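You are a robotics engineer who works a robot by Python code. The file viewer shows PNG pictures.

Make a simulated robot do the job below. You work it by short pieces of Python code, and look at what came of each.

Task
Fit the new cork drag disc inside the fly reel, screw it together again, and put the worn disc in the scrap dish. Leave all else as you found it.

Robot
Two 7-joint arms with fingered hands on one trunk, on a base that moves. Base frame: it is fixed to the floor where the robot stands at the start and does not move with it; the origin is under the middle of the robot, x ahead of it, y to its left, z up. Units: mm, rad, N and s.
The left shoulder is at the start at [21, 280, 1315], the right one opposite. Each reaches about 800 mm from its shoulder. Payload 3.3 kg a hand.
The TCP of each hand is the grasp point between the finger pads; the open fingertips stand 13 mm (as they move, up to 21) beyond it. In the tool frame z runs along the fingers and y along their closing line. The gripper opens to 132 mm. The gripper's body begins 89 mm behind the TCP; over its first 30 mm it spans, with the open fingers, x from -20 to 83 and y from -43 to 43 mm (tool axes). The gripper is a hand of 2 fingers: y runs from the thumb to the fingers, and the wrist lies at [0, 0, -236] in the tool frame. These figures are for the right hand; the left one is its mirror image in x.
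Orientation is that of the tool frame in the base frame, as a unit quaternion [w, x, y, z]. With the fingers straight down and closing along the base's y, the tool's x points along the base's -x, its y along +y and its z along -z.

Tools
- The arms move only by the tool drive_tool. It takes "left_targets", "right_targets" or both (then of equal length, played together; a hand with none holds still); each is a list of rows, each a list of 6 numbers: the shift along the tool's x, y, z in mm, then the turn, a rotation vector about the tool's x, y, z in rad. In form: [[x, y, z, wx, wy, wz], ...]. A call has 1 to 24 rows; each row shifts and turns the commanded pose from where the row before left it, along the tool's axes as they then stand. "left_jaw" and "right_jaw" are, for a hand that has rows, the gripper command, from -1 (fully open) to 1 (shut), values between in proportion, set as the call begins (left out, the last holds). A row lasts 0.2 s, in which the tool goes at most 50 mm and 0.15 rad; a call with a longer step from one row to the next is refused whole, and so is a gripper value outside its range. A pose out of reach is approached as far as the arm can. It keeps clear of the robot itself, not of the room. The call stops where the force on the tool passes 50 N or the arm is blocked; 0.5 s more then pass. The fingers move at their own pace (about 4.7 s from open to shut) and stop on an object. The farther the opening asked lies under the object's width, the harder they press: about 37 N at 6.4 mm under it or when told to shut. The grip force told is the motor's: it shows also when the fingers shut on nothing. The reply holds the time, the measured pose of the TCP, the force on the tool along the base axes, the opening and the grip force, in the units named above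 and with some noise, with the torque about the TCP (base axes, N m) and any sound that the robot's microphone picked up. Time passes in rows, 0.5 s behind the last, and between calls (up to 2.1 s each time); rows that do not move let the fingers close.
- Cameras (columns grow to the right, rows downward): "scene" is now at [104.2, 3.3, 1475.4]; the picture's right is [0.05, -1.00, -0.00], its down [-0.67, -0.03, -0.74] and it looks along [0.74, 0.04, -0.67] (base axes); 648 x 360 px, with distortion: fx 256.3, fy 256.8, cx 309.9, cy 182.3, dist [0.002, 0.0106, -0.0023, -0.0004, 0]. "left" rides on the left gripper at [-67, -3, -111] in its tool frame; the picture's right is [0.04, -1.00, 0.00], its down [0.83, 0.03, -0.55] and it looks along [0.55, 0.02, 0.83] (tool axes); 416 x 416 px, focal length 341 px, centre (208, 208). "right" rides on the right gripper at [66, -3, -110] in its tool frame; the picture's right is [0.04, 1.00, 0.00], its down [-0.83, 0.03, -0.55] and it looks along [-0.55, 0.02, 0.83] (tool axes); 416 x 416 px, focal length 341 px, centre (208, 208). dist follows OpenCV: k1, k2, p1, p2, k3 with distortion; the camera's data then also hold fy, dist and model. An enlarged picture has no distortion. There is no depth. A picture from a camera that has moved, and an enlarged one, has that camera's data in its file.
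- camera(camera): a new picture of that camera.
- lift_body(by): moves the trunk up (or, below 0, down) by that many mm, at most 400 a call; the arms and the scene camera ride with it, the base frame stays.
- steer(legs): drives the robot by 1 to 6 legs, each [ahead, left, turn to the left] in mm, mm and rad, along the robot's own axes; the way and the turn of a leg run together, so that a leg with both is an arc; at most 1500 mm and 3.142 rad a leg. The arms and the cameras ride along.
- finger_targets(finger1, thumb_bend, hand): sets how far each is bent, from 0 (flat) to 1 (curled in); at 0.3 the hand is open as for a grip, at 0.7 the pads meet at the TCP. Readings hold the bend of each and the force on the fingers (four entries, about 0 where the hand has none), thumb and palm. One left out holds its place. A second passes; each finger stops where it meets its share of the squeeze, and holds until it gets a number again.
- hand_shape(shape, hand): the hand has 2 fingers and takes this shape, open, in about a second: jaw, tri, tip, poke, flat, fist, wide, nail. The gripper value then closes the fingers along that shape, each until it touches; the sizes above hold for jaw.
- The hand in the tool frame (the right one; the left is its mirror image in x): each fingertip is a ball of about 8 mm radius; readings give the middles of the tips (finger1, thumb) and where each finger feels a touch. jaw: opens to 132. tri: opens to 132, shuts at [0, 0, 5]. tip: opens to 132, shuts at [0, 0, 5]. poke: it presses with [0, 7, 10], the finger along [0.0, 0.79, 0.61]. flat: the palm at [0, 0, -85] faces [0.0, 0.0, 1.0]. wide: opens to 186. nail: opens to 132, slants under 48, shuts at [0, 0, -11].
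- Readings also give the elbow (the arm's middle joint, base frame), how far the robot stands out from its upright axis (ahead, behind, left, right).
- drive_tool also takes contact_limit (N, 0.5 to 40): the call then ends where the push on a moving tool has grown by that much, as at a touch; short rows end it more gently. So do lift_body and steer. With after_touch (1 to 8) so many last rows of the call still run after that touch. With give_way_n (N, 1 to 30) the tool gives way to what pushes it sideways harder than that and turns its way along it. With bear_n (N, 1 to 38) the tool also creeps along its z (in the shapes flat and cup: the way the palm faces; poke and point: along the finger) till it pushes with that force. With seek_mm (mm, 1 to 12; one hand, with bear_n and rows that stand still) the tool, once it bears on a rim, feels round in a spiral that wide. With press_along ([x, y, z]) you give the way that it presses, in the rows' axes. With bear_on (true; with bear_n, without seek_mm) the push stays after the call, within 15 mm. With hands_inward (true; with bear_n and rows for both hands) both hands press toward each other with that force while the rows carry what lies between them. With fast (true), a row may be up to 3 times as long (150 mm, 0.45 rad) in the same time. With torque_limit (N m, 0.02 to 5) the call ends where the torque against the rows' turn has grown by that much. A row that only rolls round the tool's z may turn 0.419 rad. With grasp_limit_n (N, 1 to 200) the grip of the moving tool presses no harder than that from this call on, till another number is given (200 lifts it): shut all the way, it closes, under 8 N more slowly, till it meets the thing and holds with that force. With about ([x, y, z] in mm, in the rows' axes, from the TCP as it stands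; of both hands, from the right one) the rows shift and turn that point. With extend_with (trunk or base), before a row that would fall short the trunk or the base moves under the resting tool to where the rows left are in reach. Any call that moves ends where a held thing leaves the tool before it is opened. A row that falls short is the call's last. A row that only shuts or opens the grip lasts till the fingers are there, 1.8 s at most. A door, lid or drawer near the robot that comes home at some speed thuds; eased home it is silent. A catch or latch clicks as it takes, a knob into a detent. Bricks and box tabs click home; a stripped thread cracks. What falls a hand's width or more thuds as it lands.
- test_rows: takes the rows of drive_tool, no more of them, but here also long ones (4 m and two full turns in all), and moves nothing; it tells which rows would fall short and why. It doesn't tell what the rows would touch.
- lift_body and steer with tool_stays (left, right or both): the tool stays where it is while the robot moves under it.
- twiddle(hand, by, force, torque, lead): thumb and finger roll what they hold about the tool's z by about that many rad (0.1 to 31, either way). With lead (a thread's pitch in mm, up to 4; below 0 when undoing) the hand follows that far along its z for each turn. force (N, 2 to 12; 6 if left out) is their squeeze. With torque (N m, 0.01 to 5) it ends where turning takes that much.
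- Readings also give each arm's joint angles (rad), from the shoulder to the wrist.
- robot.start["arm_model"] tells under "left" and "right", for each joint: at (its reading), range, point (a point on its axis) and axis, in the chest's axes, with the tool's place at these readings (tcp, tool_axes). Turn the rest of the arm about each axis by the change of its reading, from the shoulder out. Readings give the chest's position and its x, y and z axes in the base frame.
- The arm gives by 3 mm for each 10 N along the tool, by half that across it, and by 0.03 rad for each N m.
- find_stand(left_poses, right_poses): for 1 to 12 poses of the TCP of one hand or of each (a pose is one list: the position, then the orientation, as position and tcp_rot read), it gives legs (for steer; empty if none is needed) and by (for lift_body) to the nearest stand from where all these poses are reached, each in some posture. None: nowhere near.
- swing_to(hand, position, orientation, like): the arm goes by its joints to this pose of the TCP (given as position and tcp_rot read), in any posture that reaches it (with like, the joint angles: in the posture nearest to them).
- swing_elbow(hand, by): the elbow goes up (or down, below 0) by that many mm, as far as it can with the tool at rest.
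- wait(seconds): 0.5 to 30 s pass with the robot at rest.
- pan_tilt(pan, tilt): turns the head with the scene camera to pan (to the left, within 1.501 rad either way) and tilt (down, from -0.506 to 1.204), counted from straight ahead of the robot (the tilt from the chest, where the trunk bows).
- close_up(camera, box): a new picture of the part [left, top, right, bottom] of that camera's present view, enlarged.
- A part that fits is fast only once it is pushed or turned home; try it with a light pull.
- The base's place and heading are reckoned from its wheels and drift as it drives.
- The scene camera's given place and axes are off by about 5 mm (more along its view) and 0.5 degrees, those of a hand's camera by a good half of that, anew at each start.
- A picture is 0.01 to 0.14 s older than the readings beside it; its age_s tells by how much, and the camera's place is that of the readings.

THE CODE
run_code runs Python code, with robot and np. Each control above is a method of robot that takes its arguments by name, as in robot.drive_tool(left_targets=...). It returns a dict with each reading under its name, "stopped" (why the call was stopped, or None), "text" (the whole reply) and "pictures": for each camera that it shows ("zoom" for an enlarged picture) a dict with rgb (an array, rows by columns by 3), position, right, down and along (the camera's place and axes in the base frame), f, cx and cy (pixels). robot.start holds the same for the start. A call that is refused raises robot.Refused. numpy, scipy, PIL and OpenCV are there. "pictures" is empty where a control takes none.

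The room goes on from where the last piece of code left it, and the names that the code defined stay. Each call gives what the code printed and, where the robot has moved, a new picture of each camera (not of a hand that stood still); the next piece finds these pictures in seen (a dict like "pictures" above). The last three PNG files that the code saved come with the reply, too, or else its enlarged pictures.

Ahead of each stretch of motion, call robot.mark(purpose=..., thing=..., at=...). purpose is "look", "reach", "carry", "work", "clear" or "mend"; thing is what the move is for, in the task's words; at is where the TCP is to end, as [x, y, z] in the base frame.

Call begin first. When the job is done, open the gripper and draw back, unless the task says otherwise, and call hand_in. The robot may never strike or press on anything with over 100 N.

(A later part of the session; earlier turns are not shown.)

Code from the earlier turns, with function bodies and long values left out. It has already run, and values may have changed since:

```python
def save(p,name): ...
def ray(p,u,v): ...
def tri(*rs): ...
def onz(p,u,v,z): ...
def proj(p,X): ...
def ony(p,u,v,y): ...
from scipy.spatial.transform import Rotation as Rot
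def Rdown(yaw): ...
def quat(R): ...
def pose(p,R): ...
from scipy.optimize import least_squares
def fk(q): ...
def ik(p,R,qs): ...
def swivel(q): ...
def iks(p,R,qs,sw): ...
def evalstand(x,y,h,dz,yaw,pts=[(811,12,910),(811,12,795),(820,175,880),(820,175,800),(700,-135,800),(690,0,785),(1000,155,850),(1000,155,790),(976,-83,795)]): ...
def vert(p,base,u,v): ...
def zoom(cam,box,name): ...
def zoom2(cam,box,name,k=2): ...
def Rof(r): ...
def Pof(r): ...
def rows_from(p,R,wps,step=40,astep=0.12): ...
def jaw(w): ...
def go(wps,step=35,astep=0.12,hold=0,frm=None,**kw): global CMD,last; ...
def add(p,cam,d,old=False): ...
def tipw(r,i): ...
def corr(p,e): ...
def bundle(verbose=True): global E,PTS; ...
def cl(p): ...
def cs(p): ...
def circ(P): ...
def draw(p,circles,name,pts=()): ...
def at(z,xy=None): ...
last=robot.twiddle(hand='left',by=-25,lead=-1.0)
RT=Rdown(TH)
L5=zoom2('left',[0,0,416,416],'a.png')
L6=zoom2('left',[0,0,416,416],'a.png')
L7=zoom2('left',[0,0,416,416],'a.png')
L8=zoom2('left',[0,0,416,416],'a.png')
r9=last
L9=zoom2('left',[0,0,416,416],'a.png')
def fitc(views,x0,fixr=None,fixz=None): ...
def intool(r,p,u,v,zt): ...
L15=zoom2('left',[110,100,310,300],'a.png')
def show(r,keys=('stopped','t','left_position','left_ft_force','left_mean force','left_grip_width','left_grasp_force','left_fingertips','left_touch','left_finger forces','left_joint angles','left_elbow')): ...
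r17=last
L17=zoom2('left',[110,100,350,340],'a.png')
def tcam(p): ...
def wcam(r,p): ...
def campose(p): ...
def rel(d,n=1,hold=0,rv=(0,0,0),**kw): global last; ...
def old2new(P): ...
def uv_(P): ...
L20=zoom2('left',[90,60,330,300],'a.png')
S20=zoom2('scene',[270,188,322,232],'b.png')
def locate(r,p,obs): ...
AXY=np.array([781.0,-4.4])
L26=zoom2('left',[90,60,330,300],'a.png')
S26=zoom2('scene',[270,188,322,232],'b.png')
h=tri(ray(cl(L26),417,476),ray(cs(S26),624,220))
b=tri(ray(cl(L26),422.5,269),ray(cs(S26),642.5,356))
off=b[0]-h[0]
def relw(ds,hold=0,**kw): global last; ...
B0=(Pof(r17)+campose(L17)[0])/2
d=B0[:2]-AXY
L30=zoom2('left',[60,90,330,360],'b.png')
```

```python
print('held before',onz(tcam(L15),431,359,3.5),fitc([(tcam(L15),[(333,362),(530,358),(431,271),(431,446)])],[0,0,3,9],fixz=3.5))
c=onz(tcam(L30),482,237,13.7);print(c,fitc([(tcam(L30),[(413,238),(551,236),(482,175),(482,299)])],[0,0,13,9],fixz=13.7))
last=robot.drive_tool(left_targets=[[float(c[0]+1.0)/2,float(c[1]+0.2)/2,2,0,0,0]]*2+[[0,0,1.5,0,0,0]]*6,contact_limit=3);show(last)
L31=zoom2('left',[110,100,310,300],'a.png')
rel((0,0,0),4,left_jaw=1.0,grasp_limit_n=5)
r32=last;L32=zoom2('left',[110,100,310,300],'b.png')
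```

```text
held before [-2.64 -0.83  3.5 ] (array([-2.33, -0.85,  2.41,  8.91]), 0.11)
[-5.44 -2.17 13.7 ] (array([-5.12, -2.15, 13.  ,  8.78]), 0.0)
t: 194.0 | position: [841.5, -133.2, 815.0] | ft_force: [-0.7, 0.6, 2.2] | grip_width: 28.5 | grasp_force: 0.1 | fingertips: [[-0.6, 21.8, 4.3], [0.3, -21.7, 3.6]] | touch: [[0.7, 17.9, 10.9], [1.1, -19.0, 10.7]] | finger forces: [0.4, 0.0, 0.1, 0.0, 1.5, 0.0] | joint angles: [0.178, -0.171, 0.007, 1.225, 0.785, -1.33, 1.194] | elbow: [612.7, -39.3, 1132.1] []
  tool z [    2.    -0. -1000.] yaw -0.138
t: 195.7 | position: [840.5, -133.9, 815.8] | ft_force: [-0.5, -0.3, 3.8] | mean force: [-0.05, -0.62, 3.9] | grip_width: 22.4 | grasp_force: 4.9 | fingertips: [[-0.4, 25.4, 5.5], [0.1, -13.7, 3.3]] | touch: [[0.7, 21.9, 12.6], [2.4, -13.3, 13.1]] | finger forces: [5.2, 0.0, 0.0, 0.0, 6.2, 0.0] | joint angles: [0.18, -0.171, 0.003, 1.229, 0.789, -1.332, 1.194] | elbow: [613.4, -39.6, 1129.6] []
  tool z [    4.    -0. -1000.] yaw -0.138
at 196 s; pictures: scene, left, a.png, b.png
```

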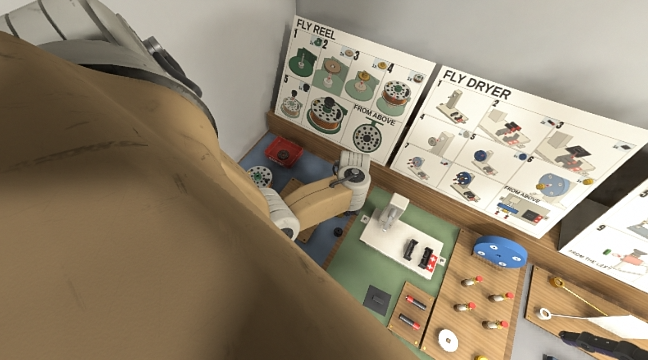

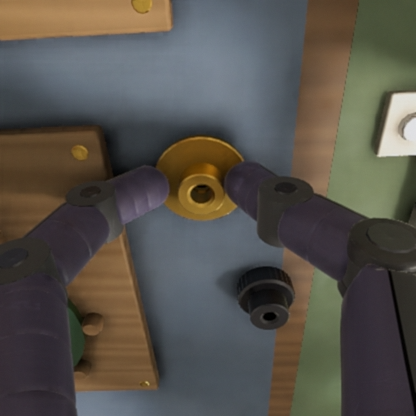

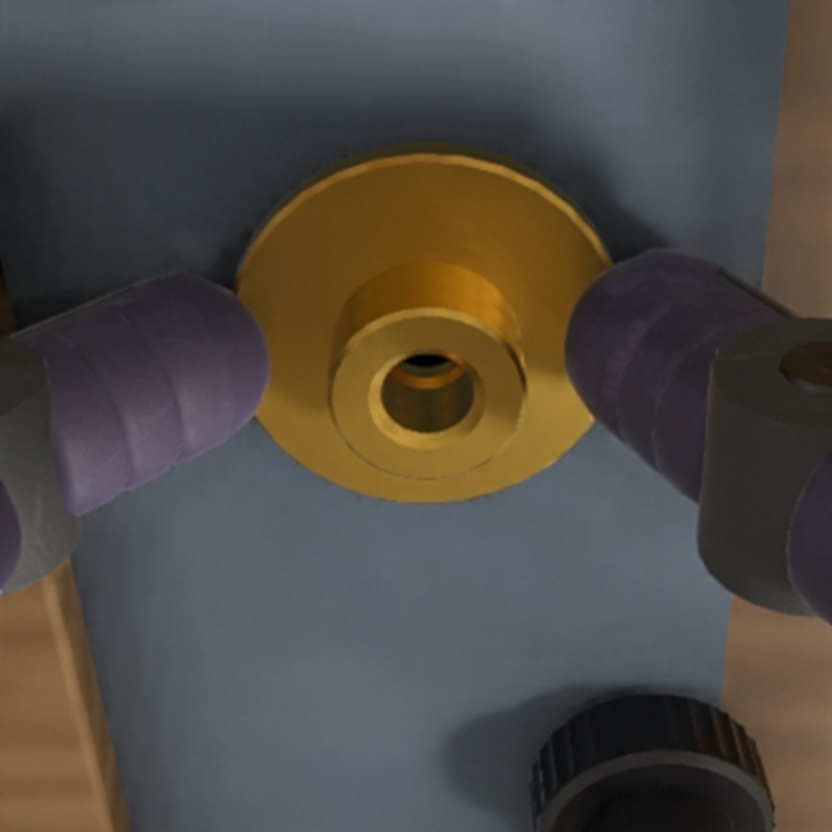

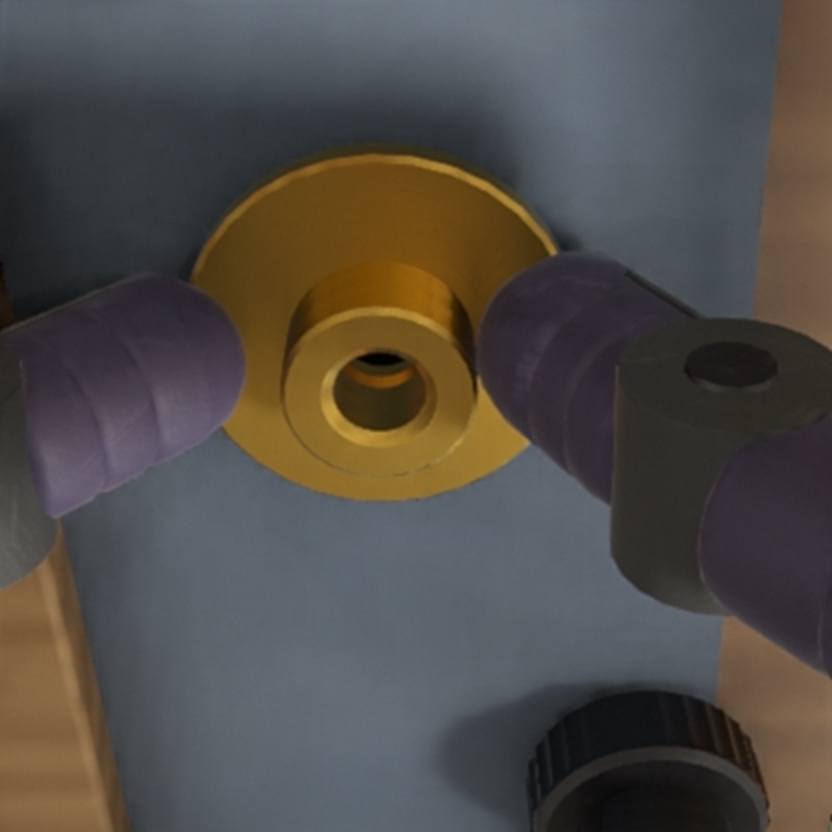

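```python
robot.mark(purpose='carry',thing='brass pressure plate',at=at(843).tolist())
rel((0,0,-14),4,hold=2)
r33=last;L33=zoom2('left',[110,100,310,300],'a.png');L33f=zoom2('left',[200,210,330,340],'b.png');S33=zoom2('scene',[322,218,356,246],'c.png')
```

```text
t: 197.0 | position: [842.8, -133.3, 828.5] | ft_force: [-0.8, 0.1, -0.8] | mean force: [-0.34, -0.24, -0.28] | grip_width: 22.4 | grasp_force: 4.9 | fingertips: [[-0.4, 25.4, 5.5], [0.6, -12.9, 4.6]] | touch: [[3.4, 23.1, 14.0], [2.9, -14.9, 14.1]] | finger forces: [3.5, 0.0, 0.1, 0.1, 4.0, 0.0] | joint angles: [0.171, -0.141, -0.061, 1.283, 0.85, -1.398, 1.183] | elbow: [614.3, -31.0, 1127.9] []
  tool z [    2.     2. -1000.] yaw -0.138
at 197 s; pictures: scene, left, a.png, b.png, c.png
```

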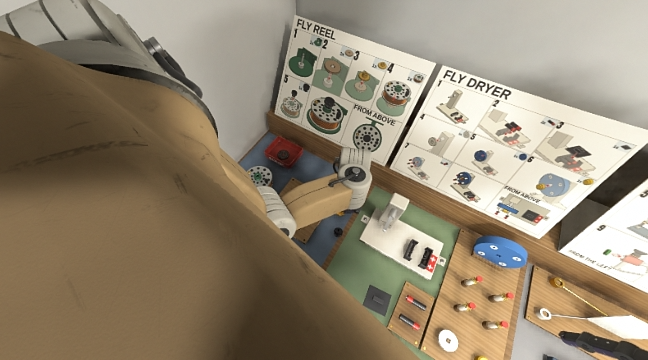

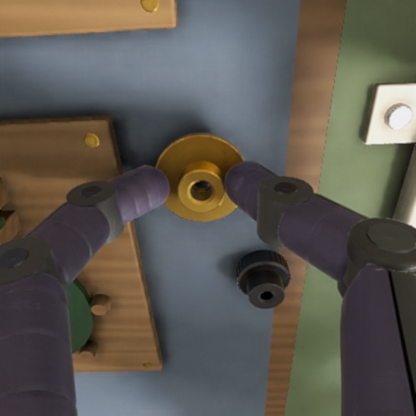

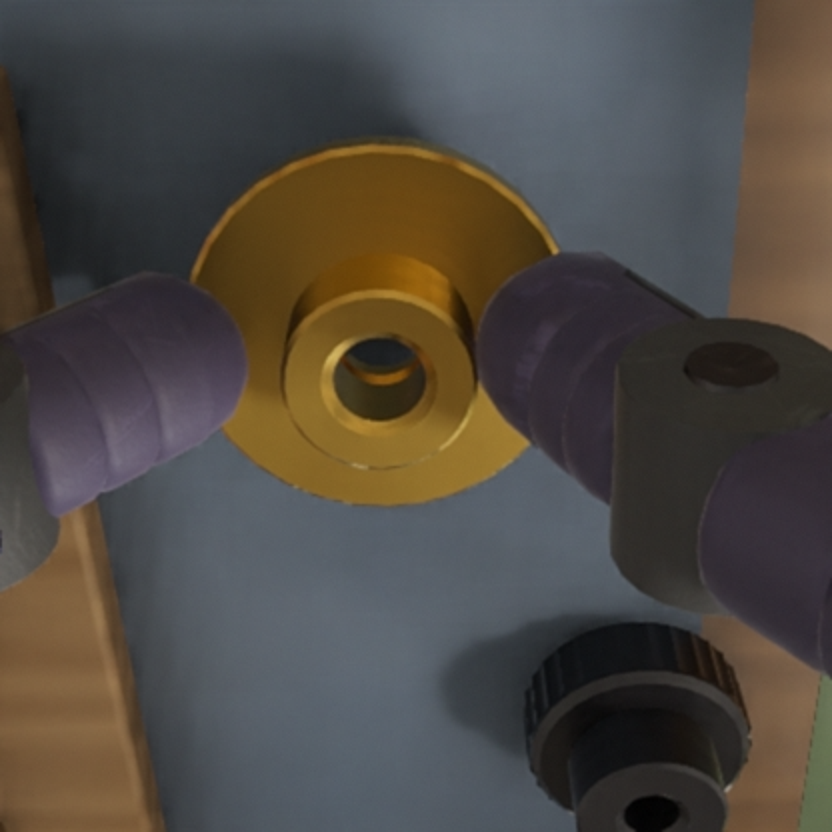

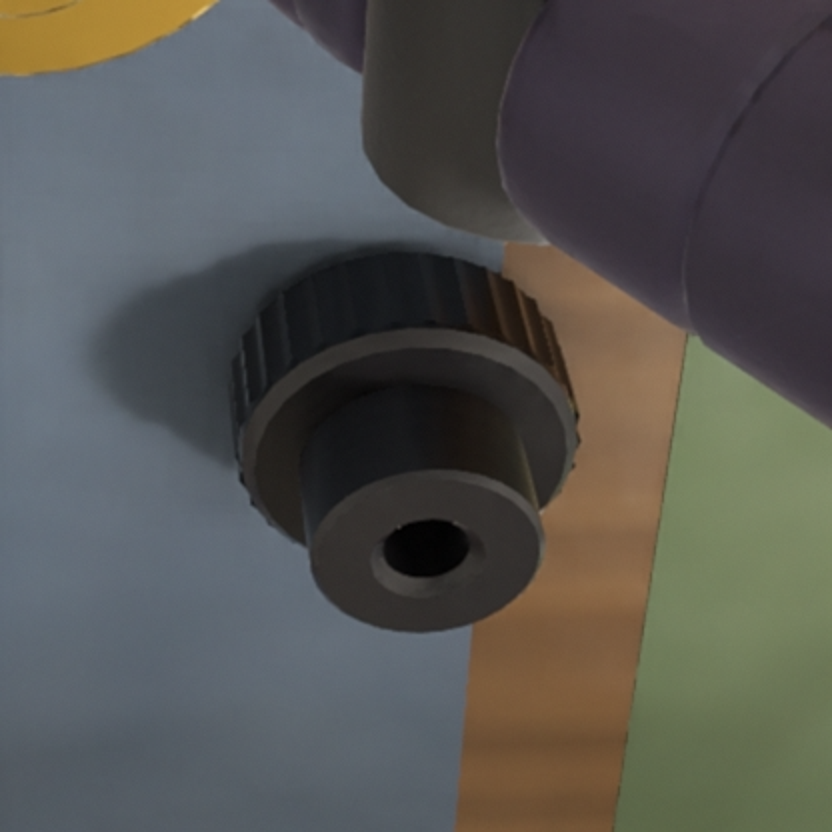

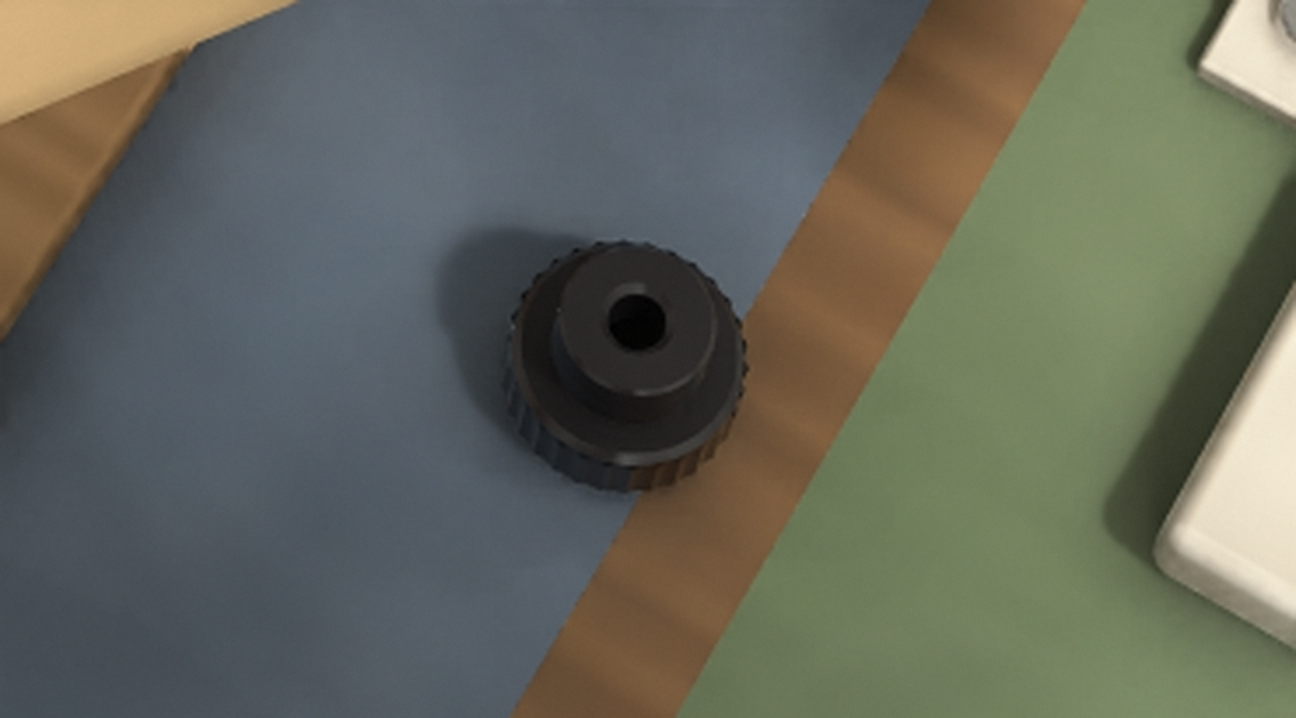

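```python
last=robot.wait(seconds=1.5);show(last)
r34=last;L34=zoom2('left',[110,100,310,300],'a.png')
def fitpart(cam,rings,x0):
    # rings: (height along axis toward -z tool, radius, pixels); unknown centre and two tilts
    def f(x):
        n=Rot.from_rotvec([x[3],x[4],0]).apply([0,0,-1.]);res=[]
        for h,r,uvs in rings:
            c=x[:3]+h*n
            for uv in uvs:
                o,d=ray(cam,*uv);P=o+d*((c-o)@n)/(d@n);res.append(np.linalg.norm(P-c)-r)
        return np.r_[res,(x[2]-x0[2])*0.15]
    s=least_squares(f,np.array(x0,float));return s.x,np.degrees(s.x[3:]),round(float(np.std(s.fun)),2)
print(fitpart(tcam(L32),[(10,8.9,[(283,392),(478,388),(380,307),(380,477)]),(0,19,[(378,152),(385,501),(195,275),(553,245),(250,465),(515,460)])],[0,4,13,0,0]))
print(fitpart(tcam(L33),[(10,8.9,[(283,381),(478,377),(380,290),(380,469)]),(0,19,[(378,143),(385,506),(195,270),(553,243),(250,466),(515,460)])],[0,4,13,0,0]))
print(np.abs(L34['rgb'][130:520,180:570].astype(float)-L33['rgb'][130:520,180:570]).mean())
```

```text
t: 198.5 | position: [842.8, -133.4, 828.5] | ft_force: [0.1, 0.2, -0.1] | mean force: [0.17, 0.17, -0.58] | grip_width: 22.4 | grasp_force: 4.7 | fingertips: [[-0.4, 25.4, 5.5], [0.6, -12.9, 4.6]] | touch: [[3.0, 22.9, 14.5], [3.2, -15.2, 13.9]] | finger forces: [3.6, 0.0, 0.0, 0.0, 3.9, 0.0] | joint angles: [0.171, -0.141, -0.061, 1.283, 0.85, -1.398, 1.183] | elbow: [614.3, -31.0, 1127.9] []
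  tool z [    2.     2. -1000.] yaw -0.138
(array([ 0.81,  4.01, 13.03, -0.02,  0.02]), array([-1.22,  0.97]), 0.21)
(array([ 0.79,  4.07, 13.77, -0.03,  0.1 ]), array([-1.62,  5.83]), 0.15)
6.448579881656805
at 199 s; pictures: scene, a.png
```

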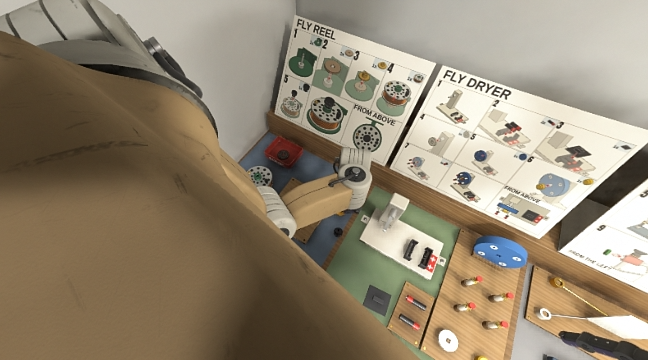

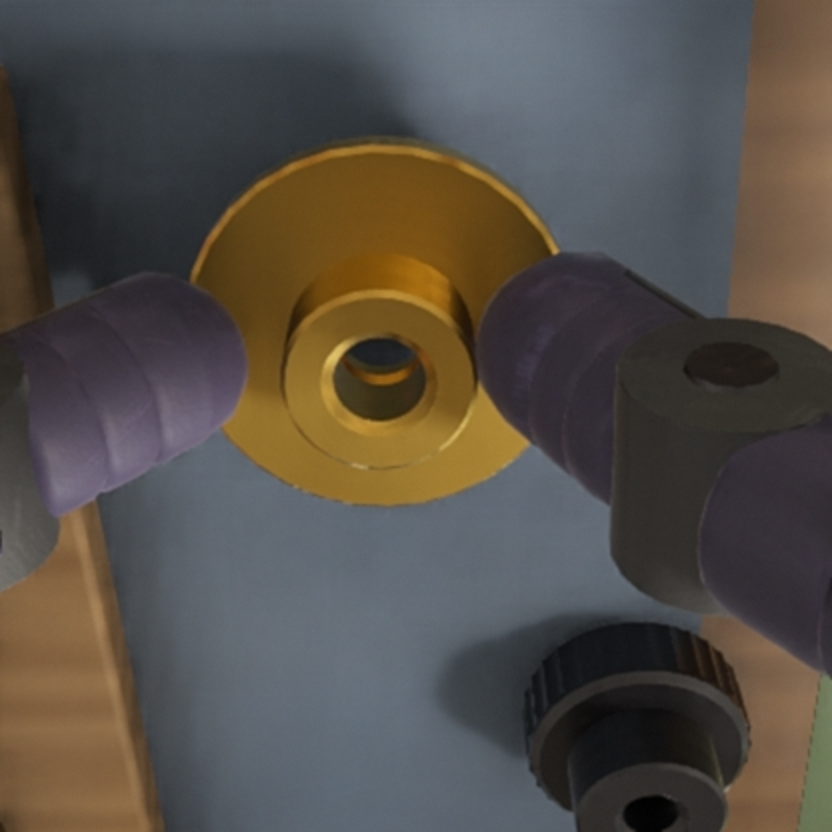

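```python
RB=RT@Rot.from_rotvec([0,-0.085,0]).as_matrix()
bc=np.array([1.05,4.07,16.8])
T=at(868.5)-RB@bc;p0=Pof(last);d=(T-p0)[:2]
go([(at(850,p0[:2]+0.05*d),RT@Rot.from_rotvec([0,-0.03,0]).as_matrix(),8),(at(884,p0[:2]+0.4*d),RB,15),(at(891,p0[:2]+0.85*d),RB,16),(at(889,p0[:2]+0.97*d),RB,9),(T,RB,4)])
r35=last;L35=zoom2('left',[90,60,330,300],'a.png');S35=zoom2('scene',[270,188,322,232],'b.png')
```

```text
t: 201.8 | position: [779.7, -7.0, 885.2] | ft_force: [1.0, 0.9, -0.8] | grip_width: 22.4 | grasp_force: 5.1 | fingertips: [[-0.4, 25.4, 5.5], [0.6, -12.9, 4.6]] | touch: [[2.6, 22.3, 13.9], [3.4, -15.3, 13.8]] | finger forces: [3.5, 0.1, 0.0, 0.1, 3.7, 0.0] | joint angles: [-0.274, 0.155, -0.176, 1.969, 1.126, -1.63, 1.033] | elbow: [542.1, 101.3, 1124.2] []
  tool z [  83.  -14. -996.] yaw -0.136
at 202 s; pictures: scene, left, a.png, b.png
```

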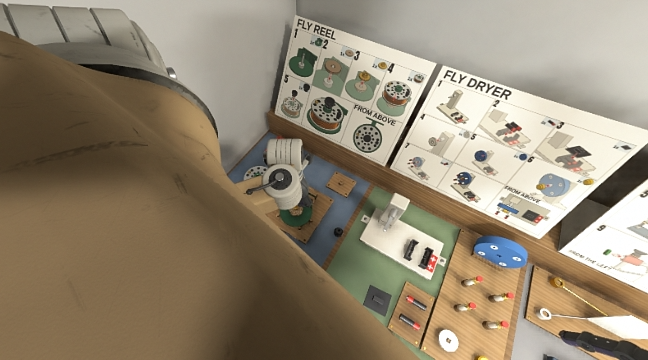

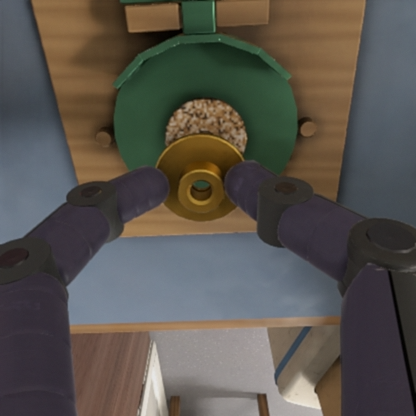

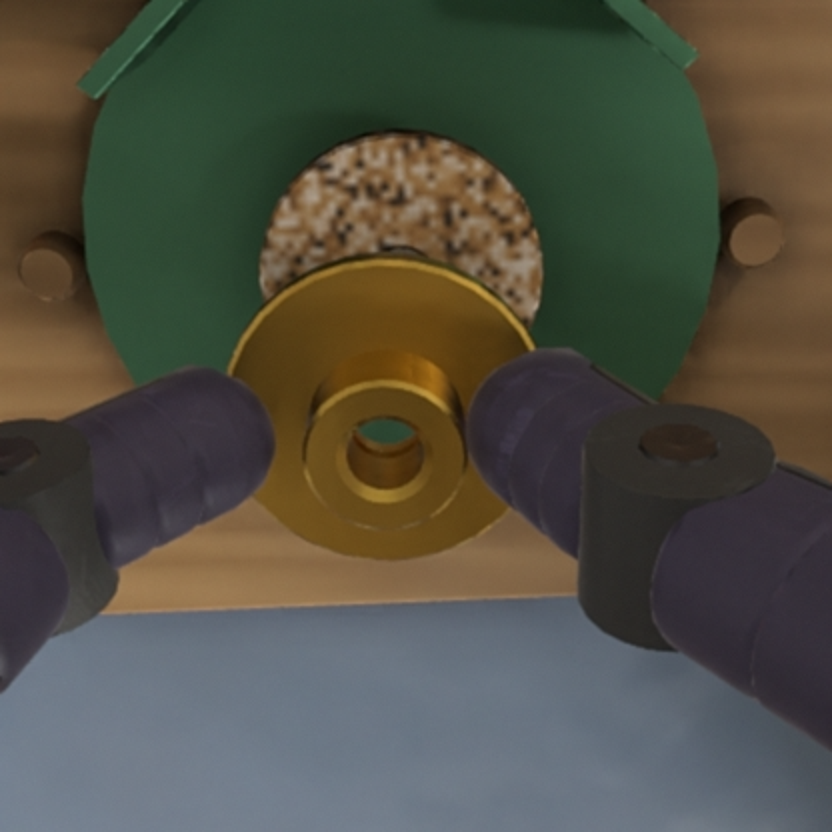

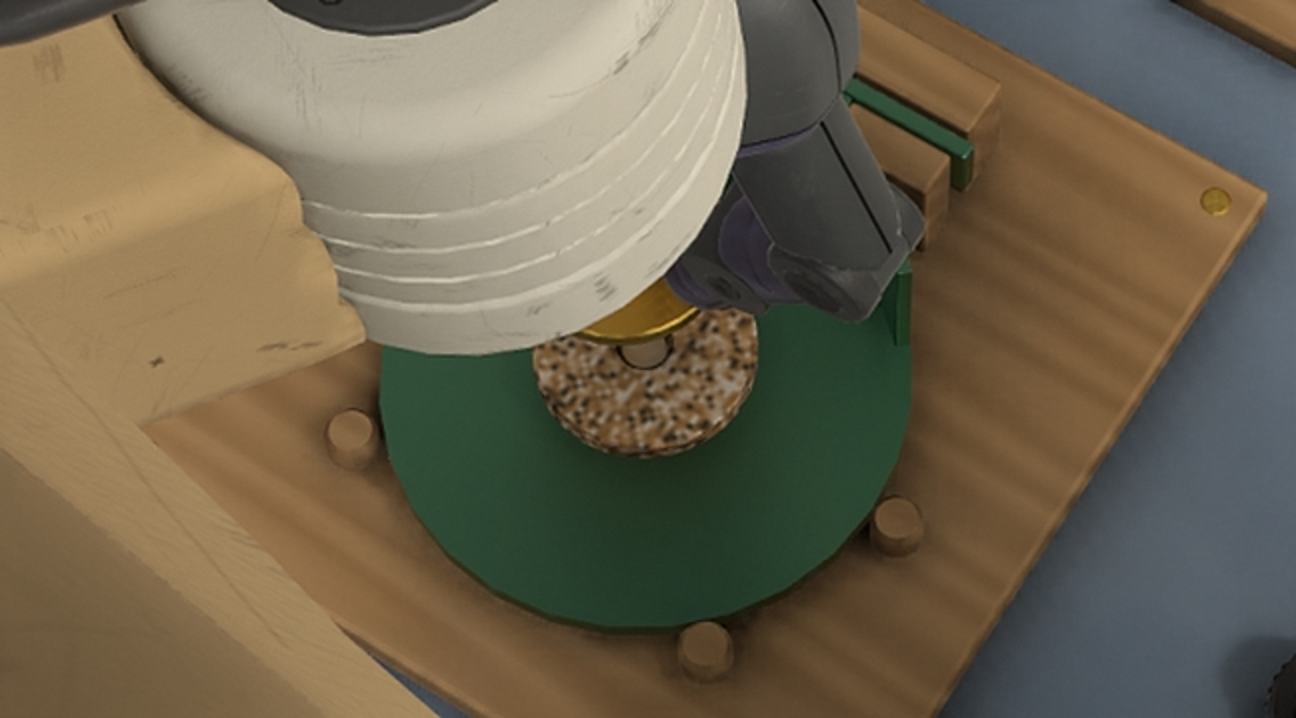

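```python
P,R,q=locate(r35,L35,{})
cd=fitc([(q,[(259,270),(544,268),(400,132),(300,172),(502,170)])],[781,-4,826,20.7],fixz=826);print('disc',cd)
cf=fitc([(q,[(83,215),(719,205),(135,383),(660,398),(103,100),(690,75)])],[781,-4,811,50.5],fixz=811.4);print('floor',cf)
print('scene disc',fitc([(cs(S35),[(532,360),(759,350),(645,452)])],[781,-4,826,20.7],fixz=826),onz(cs(S35),645,346,826))
pl=fitpart(tcam(L35),[(10,8.9,[(305,456),(467,453),(385,380),(385,529)]),(0,19,[(385,258),(390,560),(231,364),(530,341),(277,527),(498,522)])],[0,4,13.8,0,0]);print(pl)
w=P+R@bc;print('plate bottom',w)
off=cd[0][:2]-w[:2];print(off)
```

```text
located [779.08  -7.16 885.46] [0. 0. 0. 0. 0. 0.] rms 0.0
disc (array([782.22,  -5.1 , 826.  ,  21.21]), 0.09)
floor (array([781.91,  -4.91, 808.81,  50.53]), 0.11)
scene disc (array([780.5 ,  -5.5 , 826.  ,  21.22]), 0.0) [780.68  -5.33 826.  ]
(array([ 0.86,  4.13, 13.94, -0.03,  0.1 ]), array([-1.71,  5.97]), 0.15)
plate bottom [779.99  -3.21 868.62]
[ 2.23 -1.89]
at 202 s; pictures: none, as the robot has not moved
```

```python
relw([((1.7,-1.8,-2.5),2),((0,0,-10),6)],contact_limit=2)
r36=last;L36=zoom2('left',[90,60,330,300],'a.png');L36z=zoom2('left',[160,145,240,225],'b.png')
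```

```text
t: 203.9 | position: [781.3, -9.3, 872.7] | ft_force: [1.6, 0.4, 0.1] | grip_width: 22.4 | grasp_force: 5.0 | fingertips: [[-0.4, 25.4, 5.5], [0.6, -12.9, 4.6]] | touch: [[2.8, 23.0, 13.8], [3.3, -14.7, 13.7]] | finger forces: [3.5, 0.0, 0.0, 0.0, 3.7, 0.0] | joint angles: [-0.258, 0.061, -0.094, 1.911, 1.108, -1.566, 0.941] | elbow: [534.7, 77.9, 1118.6] []
  tool z [  83.  -12. -996.] yaw -0.136
at 204 s; pictures: scene, left, a.png, b.png
```

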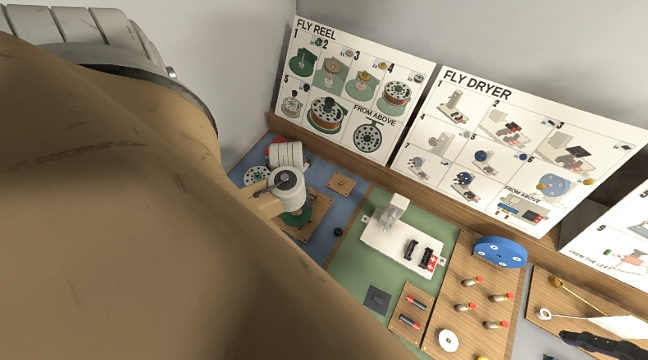

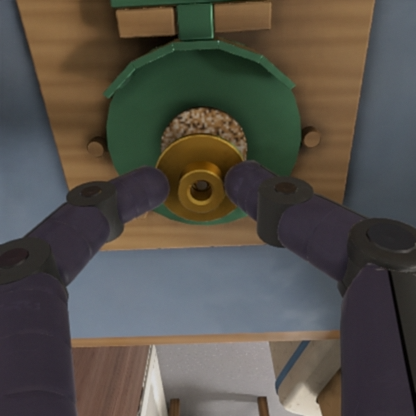

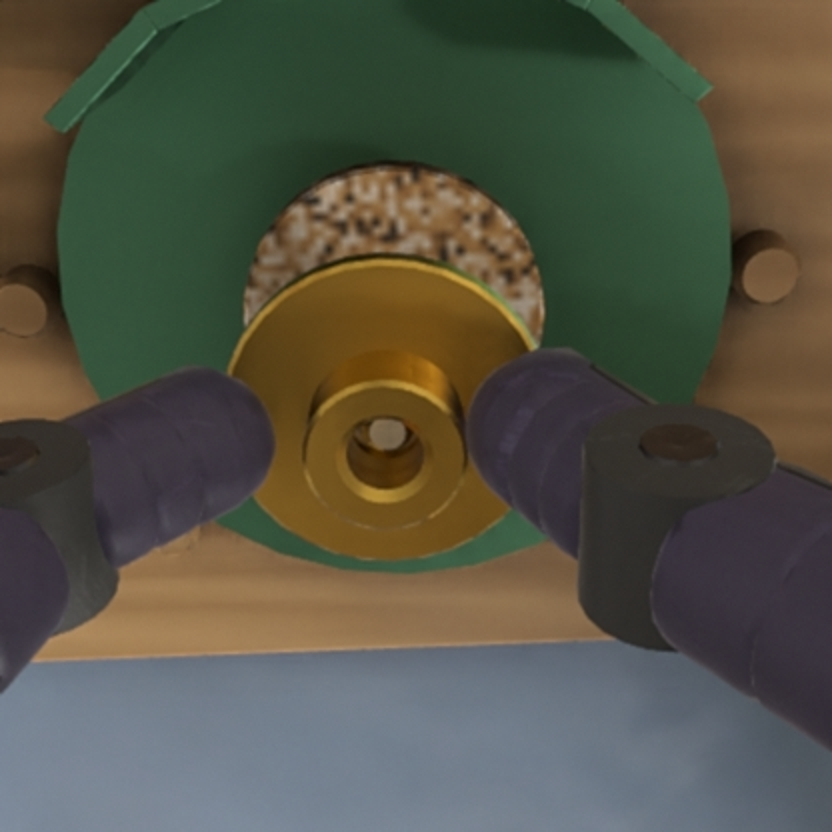

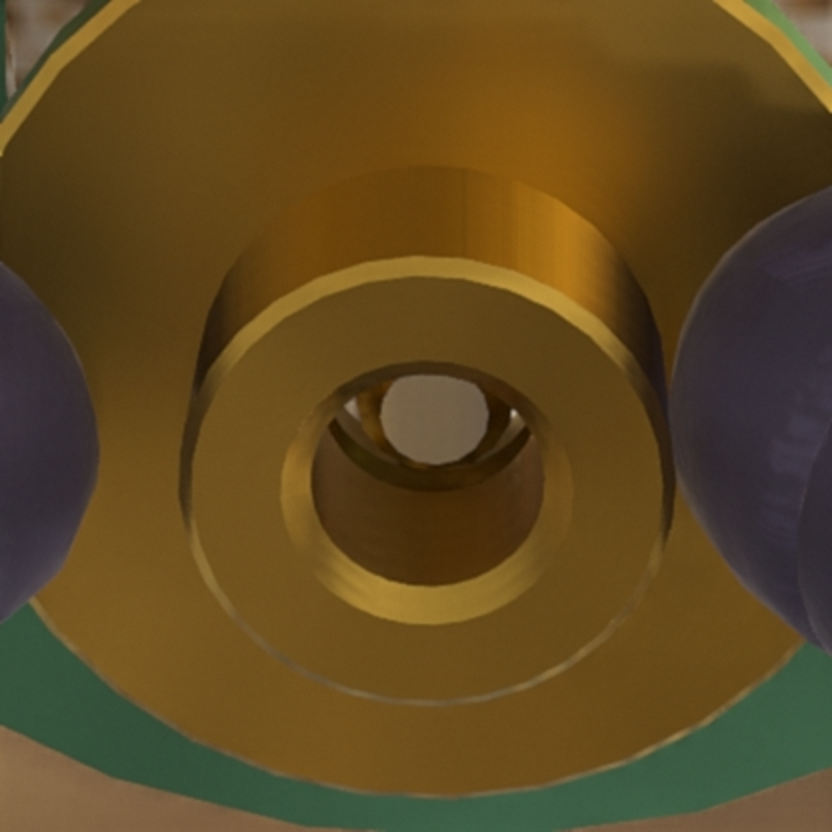

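```python
relw([((0,0,-10),5),((0,0,-14),4),((0,0,-8),5)],contact_limit=2.5)
r37=last;L37=zoom2('left',[90,60,330,300],'a.png');S37=zoom2('scene',[275,193,317,227],'b.png')
```

```text
stopped: stopped in row 14 (left hand): the force on the tool changed by as much as was asked; the commanded pose now lies on the row's line, as far along as the tool got | t: 207.2 | position: [780.9, -9.2, 844.4] | ft_force: [0.8, -0.2, -0.2] | grip_width: 22.4 | grasp_force: 4.7 | fingertips: [[-0.4, 25.4, 5.5], [0.6, -12.9, 4.6]] | touch: [[0.9, 22.2, 13.8], [3.1, -14.8, 14.2]] | finger forces: [3.9, 0.0, 0.0, 0.0, 4.3, 0.1] | joint angles: [-0.215, -0.171, 0.161, 1.796, 0.956, -1.395, 0.785] | elbow: [513.3, 18.4, 1118.4] []
  tool z [  83.  -12. -996.] yaw -0.136
at 207 s; pictures: scene, left, a.png, b.png
```

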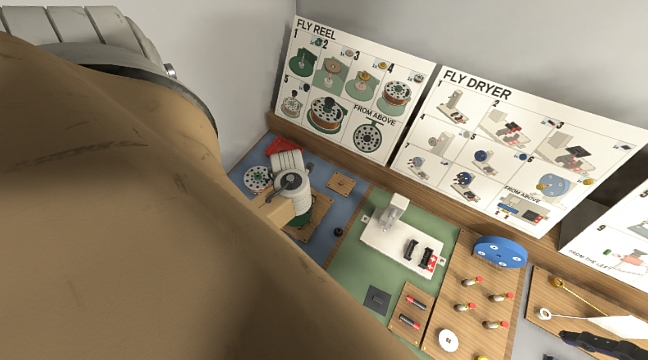

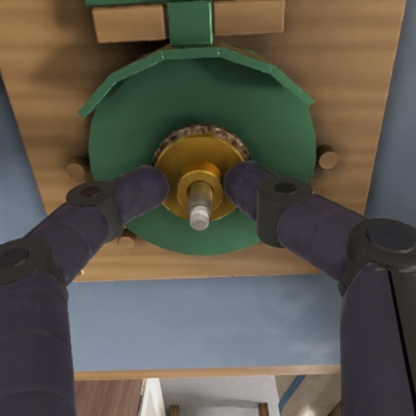

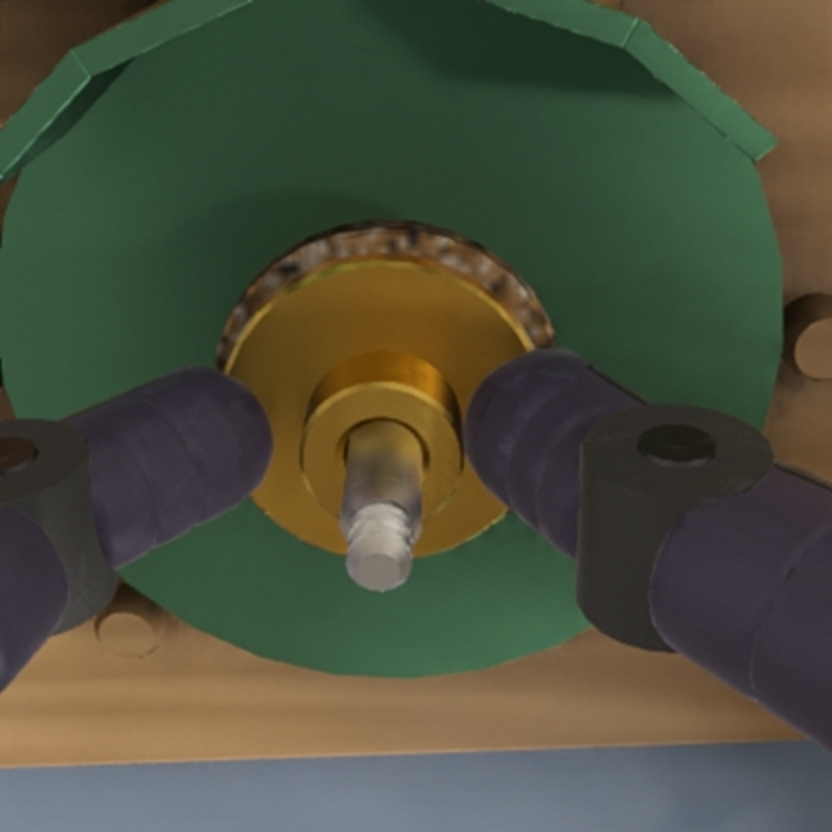

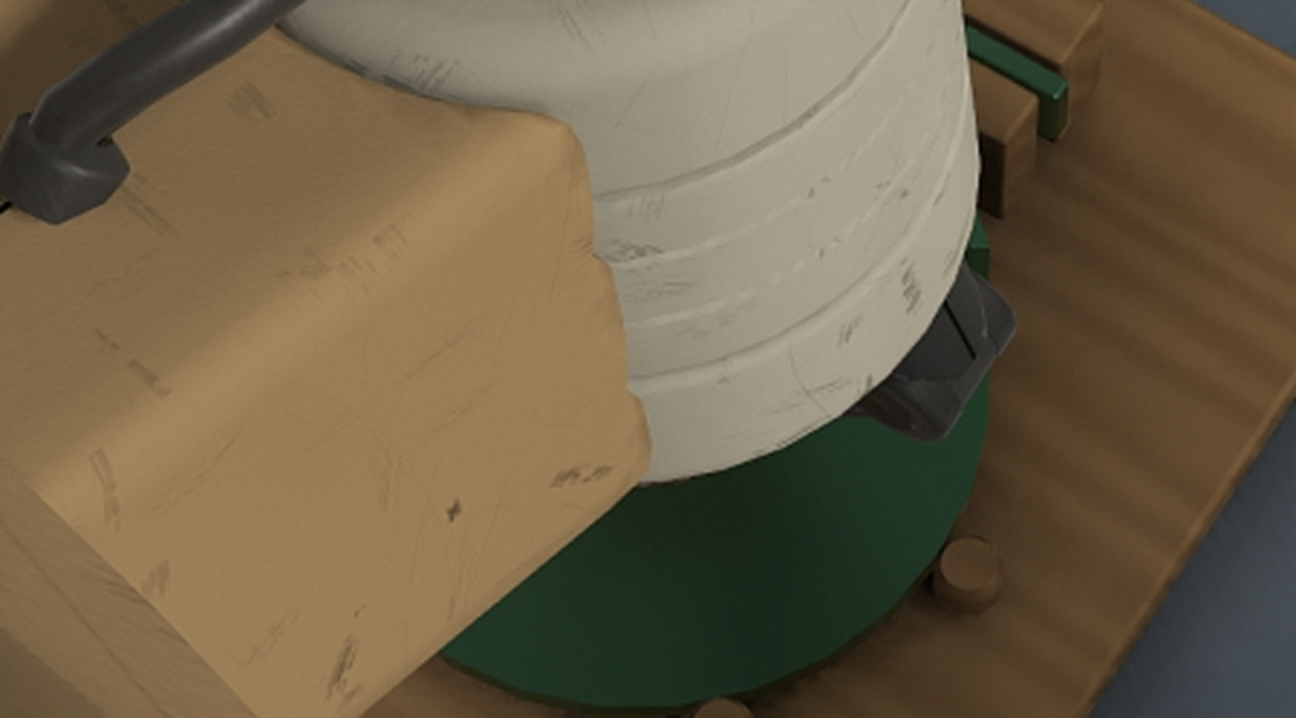

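```python
robot.mark(purpose='clear',thing='brass pressure plate',at=at(886).tolist())
rel((0,0,0),1,left_jaw=jaw(46))
go([(at(886,Pof(last)),RT,14)],left_jaw=jaw(108))
r38=last;L38=zoom2('left',[90,20,330,260],'a.png')
SP=(Pof(r9)+campose(L9)[0])/2;d=SP[:2]-AXY
robot.mark(purpose='reach',thing='fly reel spool',at=SP.tolist())
go([(at(888,AXY+0.9*d),RT,30),(at(872,SP),RT,20),(at(848,SP),RT,13)])
r39=last;L39=zoom2('left',[0,0,416,416],'b.png');S39=zoom2('scene',[270,188,322,232],'c.png')
```

```text
t: 208.2 | position: [780.8, -9.1, 844.4] | ft_force: [-0.3, -0.9, -0.3] | mean force: [-0.16, -0.21, 0.06] | grip_width: 46.3 | grasp_force: 0.1 | fingertips: [[0.1, 31.5, 5.0], [0.0, -32.2, 4.7]] | finger forces: [0.0, 0.0, 0.0, 0.0, 0.0, 0.0] | joint angles: [-0.215, -0.171, 0.161, 1.796, 0.956, -1.395, 0.785] | elbow: [513.3, 18.4, 1118.4] []
  tool z [  83.  -12. -996.] yaw -0.136
t: 209.2 | position: [782.2, -9.5, 885.6] | ft_force: [-0.4, 0.0, 0.4] | grip_width: 107.3 | grasp_force: 0.1 | fingertips: [[-0.5, 62.9, 6.2], [-0.7, -62.4, 4.9]] | finger forces: [0.0, 0.0, 0.1, 0.1, 0.1, 0.0] | joint angles: [-0.204, 0.216, -0.211, 1.904, 1.122, -1.756, 1.087] | elbow: [569.8, 105.4, 1121.5] []
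  tool z [   -2.    -2. -1000.] yaw -0.13
t: 211.5 | position: [831.6, 155.6, 846.6] | ft_force: [-0.6, 0.5, -0.5] | grip_width: 107.1 | grasp_force: 0.0 | fingertips: [[-0.5, 62.9, 6.2], [-0.7, -62.4, 4.9]] | finger forces: [0.1, 0.0, 0.0, 0.0, 0.0, 0.0] | joint angles: [0.059, 0.016, 0.768, 1.504, 0.949, -1.548, 0.223] | elbow: [612.5, 43.5, 1118.9] []
  tool z [   -1.    -8. -1000.] yaw -0.14
at 211 s; pictures: scene, left, a.png, b.png, c.png
```

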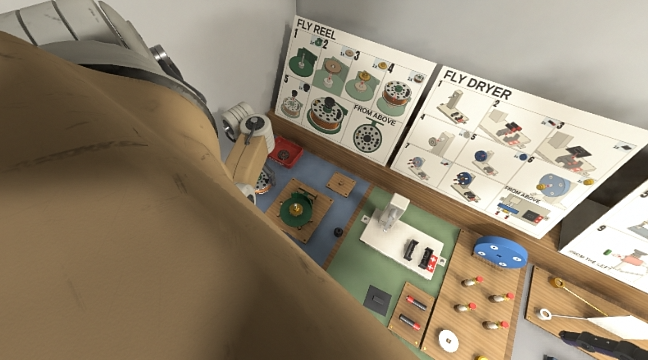

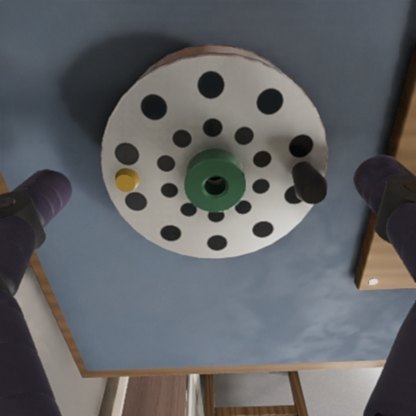

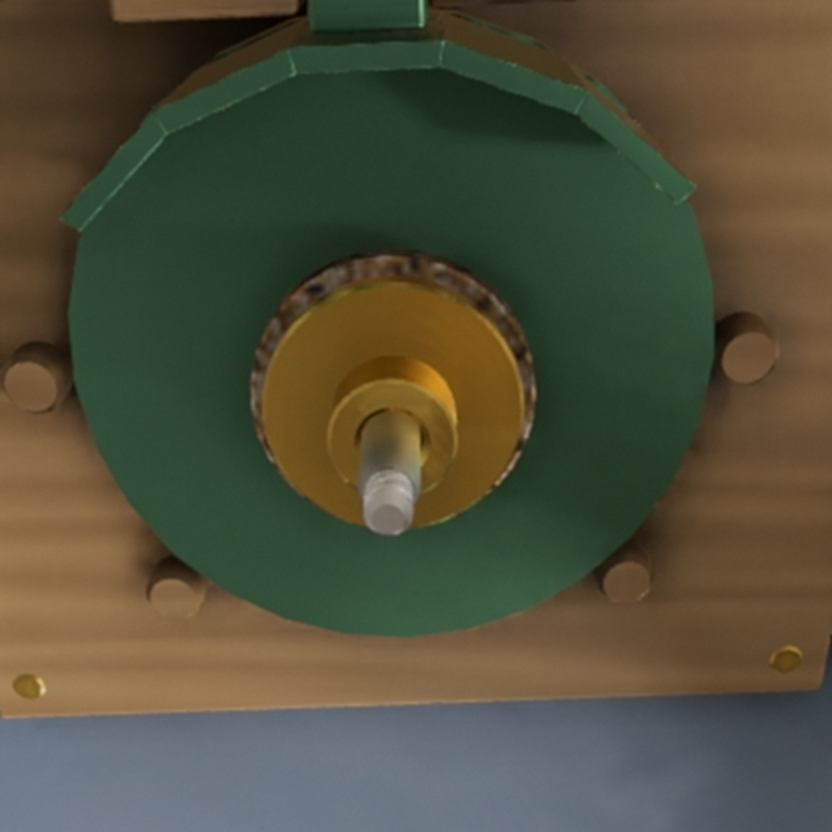

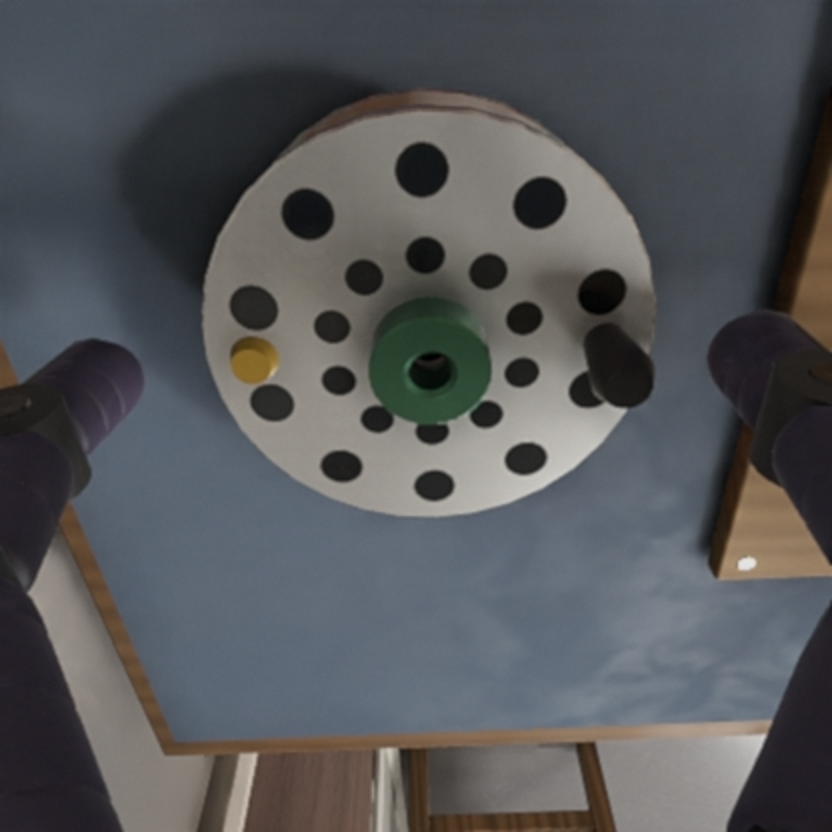

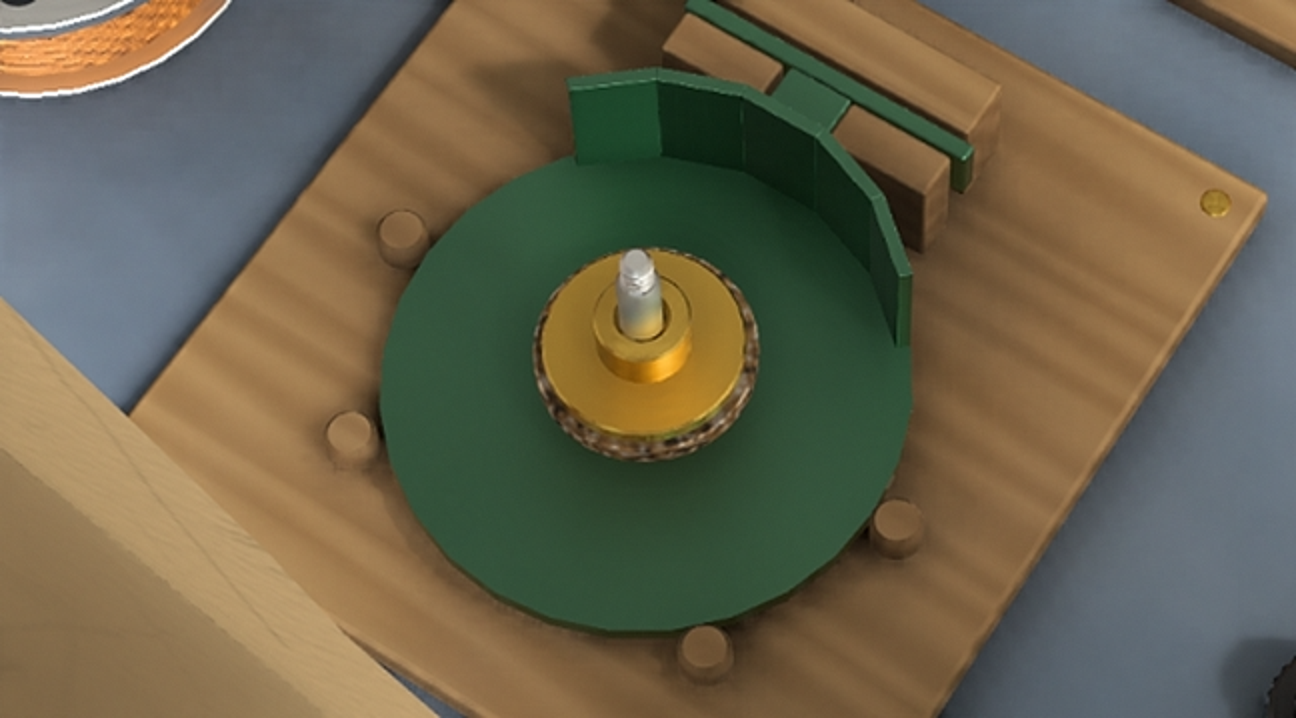

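```python
from scipy import ndimage as ndi
def blob(p,u,v,w=45):
    g=p['rgb'].astype(float).mean(2);u0,v0=max(int(u-w),0),max(int(v-w),0);s=g[v0:int(v+w),u0:int(u+w)]
    c=g[int(v)-4:int(v)+5,int(u)-4:int(u)+5].mean();th=(c+np.percentile(s,75))/2
    lab,_=ndi.label(s<th);k=lab[int(v)-v0,int(u)-u0]
    m=lab==k
    if k==0 or m[0].any() or m[-1].any() or m[:,0].any() or m[:,-1].any(): return None
    y,x=ndi.center_of_mass(m);return np.array([x+u0+.5,y+v0+.5])
def spoolpts(x,idx,rad):
    R=Rot.from_rotvec([x[3],x[4],0]).as_matrix()
    return [x[:3]+R@np.array([-rad*np.cos(x[5]+i*np.pi/5),-rad*np.sin(x[5]+i*np.pi/5),0]) for i in idx]
def fitspool(p,x0,idx=(0,1,4,5,6,9),w=45):
    cam=tcam(p);x=np.array(x0,float)
    for it in range(2):
        ob=[(i,blob(p,*proj(cam,P),w)) for i,P in zip(idx,spoolpts(x,idx,35.9))];ob=[o for o in ob if o[1] is not None]
        s=least_squares(lambda x:np.concatenate([proj(cam,P)-o[1] for o,P in zip(ob,spoolpts(x,[o[0] for o in ob],35.9))]),x);x=s.x
    print('spool',x[:3],'deg',np.degrees(x[3:]),len(ob),round(float(np.std(s.fun)),2));return x
x6=fitspool(L6,[0,-2,-5,0,0,0]);x7=fitspool(L7,x6);x8=fitspool(L8,x6);x9=fitspool(L9,x6);x5=fitspool(L5,[0,-2,32,0,0,0])
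x39=fitspool(L39,[0,-2,19,0,0,0])
```

```text
spool [ 0.46 -1.04 -6.68] deg [-1.79  0.23 -0.75] 6 0.05
spool [ 0.76 -1.07 -6.65] deg [-1.91 -0.81 -0.78] 6 0.07
spool [ 1.56 -0.9  -7.91] deg [-0.48 -1.22  0.12] 6 0.05
spool [ 1.21 -0.77 -7.56] deg [ 0.16  0.26 -0.13] 6 0.04
spool [-1.2  -0.92 32.  ] deg [ 0.07 -0.02 -0.51] 6 0.04
spool [ 0.31 -1.28 17.72] deg [-0.55  0.1  -0.01] 6 0.05
at 211 s; pictures: none, as the robot has not moved
```

```python
rel((0.2,-1.1,24.0),3,rv=(-0.008,0,0))
rel((0,0,0),3,left_jaw=1.0,grasp_limit_n=12)
L40=zoom2('left',[0,0,416,416],'a.png');x40=fitspool(L40,x6)
robot.mark(purpose='carry',thing='fly reel spool',at=at(839).tolist())
relw([((0,0,10),2),((0,0,30),3)])
r41=last;L41=zoom2('left',[0,0,416,416],'b.png');x41=fitspool(L41,x6)
```

```text
t: 212.5 | position: [830.4, 155.9, 822.3] | ft_force: [0.1, 1.0, 0.5] | grip_width: 107.1 | grasp_force: 0.1 | fingertips: [[-0.5, 62.9, 6.2], [-0.7, -62.4, 4.9]] | finger forces: [0.2, 0.0, 0.1, 0.0, 0.1, 0.0] | joint angles: [0.129, -0.037, 0.897, 1.419, 0.86, -1.408, 0.195] | elbow: [622.3, 23.8, 1119.4] []
  tool z [    4.     4. -1000.] yaw -0.138
t: 215.0 | position: [831.0, 156.0, 823.4] | ft_force: [0.4, 0.9, -0.2] | mean force: [-0.05, 0.0, -0.18] | grip_width: 79.0 | grasp_force: 12.1 | fingertips: [[-0.5, 46.4, 4.6], [0.3, -49.0, 5.5]] | touch: [[0.9, 44.8, -2.0], [0.6, -44.3, -5.2]] | finger forces: [12.7, 0.1, 0.1, 0.0, 12.7, 0.1] | joint angles: [0.131, -0.038, 0.897, 1.417, 0.859, -1.403, 0.197] | elbow: [619.5, 23.8, 1120.0] []
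  tool z [    4.     4. -1000.] yaw -0.138
spool [ 0.44  1.04 -7.88] deg [-0.84 -0.81 -0.14] 6 0.04
t: 216.4 | position: [829.3, 154.1, 862.8] | ft_force: [-0.4, 1.4, -0.9] | grip_width: 79.0 | grasp_force: 12.2 | fingertips: [[-0.5, 46.4, 4.6], [0.3, -49.0, 5.5]] | touch: [[0.9, 45.0, -1.8], [0.8, -44.6, -4.8]] | finger forces: [12.7, 0.0, 0.0, 0.0, 12.6, 0.0] | joint angles: [-0.012, 0.058, 0.644, 1.587, 1.026, -1.63, 0.272] | elbow: [602.2, 62.8, 1115.3] []
  tool z [    4.     6. -1000.] yaw -0.138
spool [ 0.47  1.05 -7.89] deg [-0.78 -0.98 -0.18] 6 0.03
at 216 s; pictures: scene, left, a.png, b.png
```

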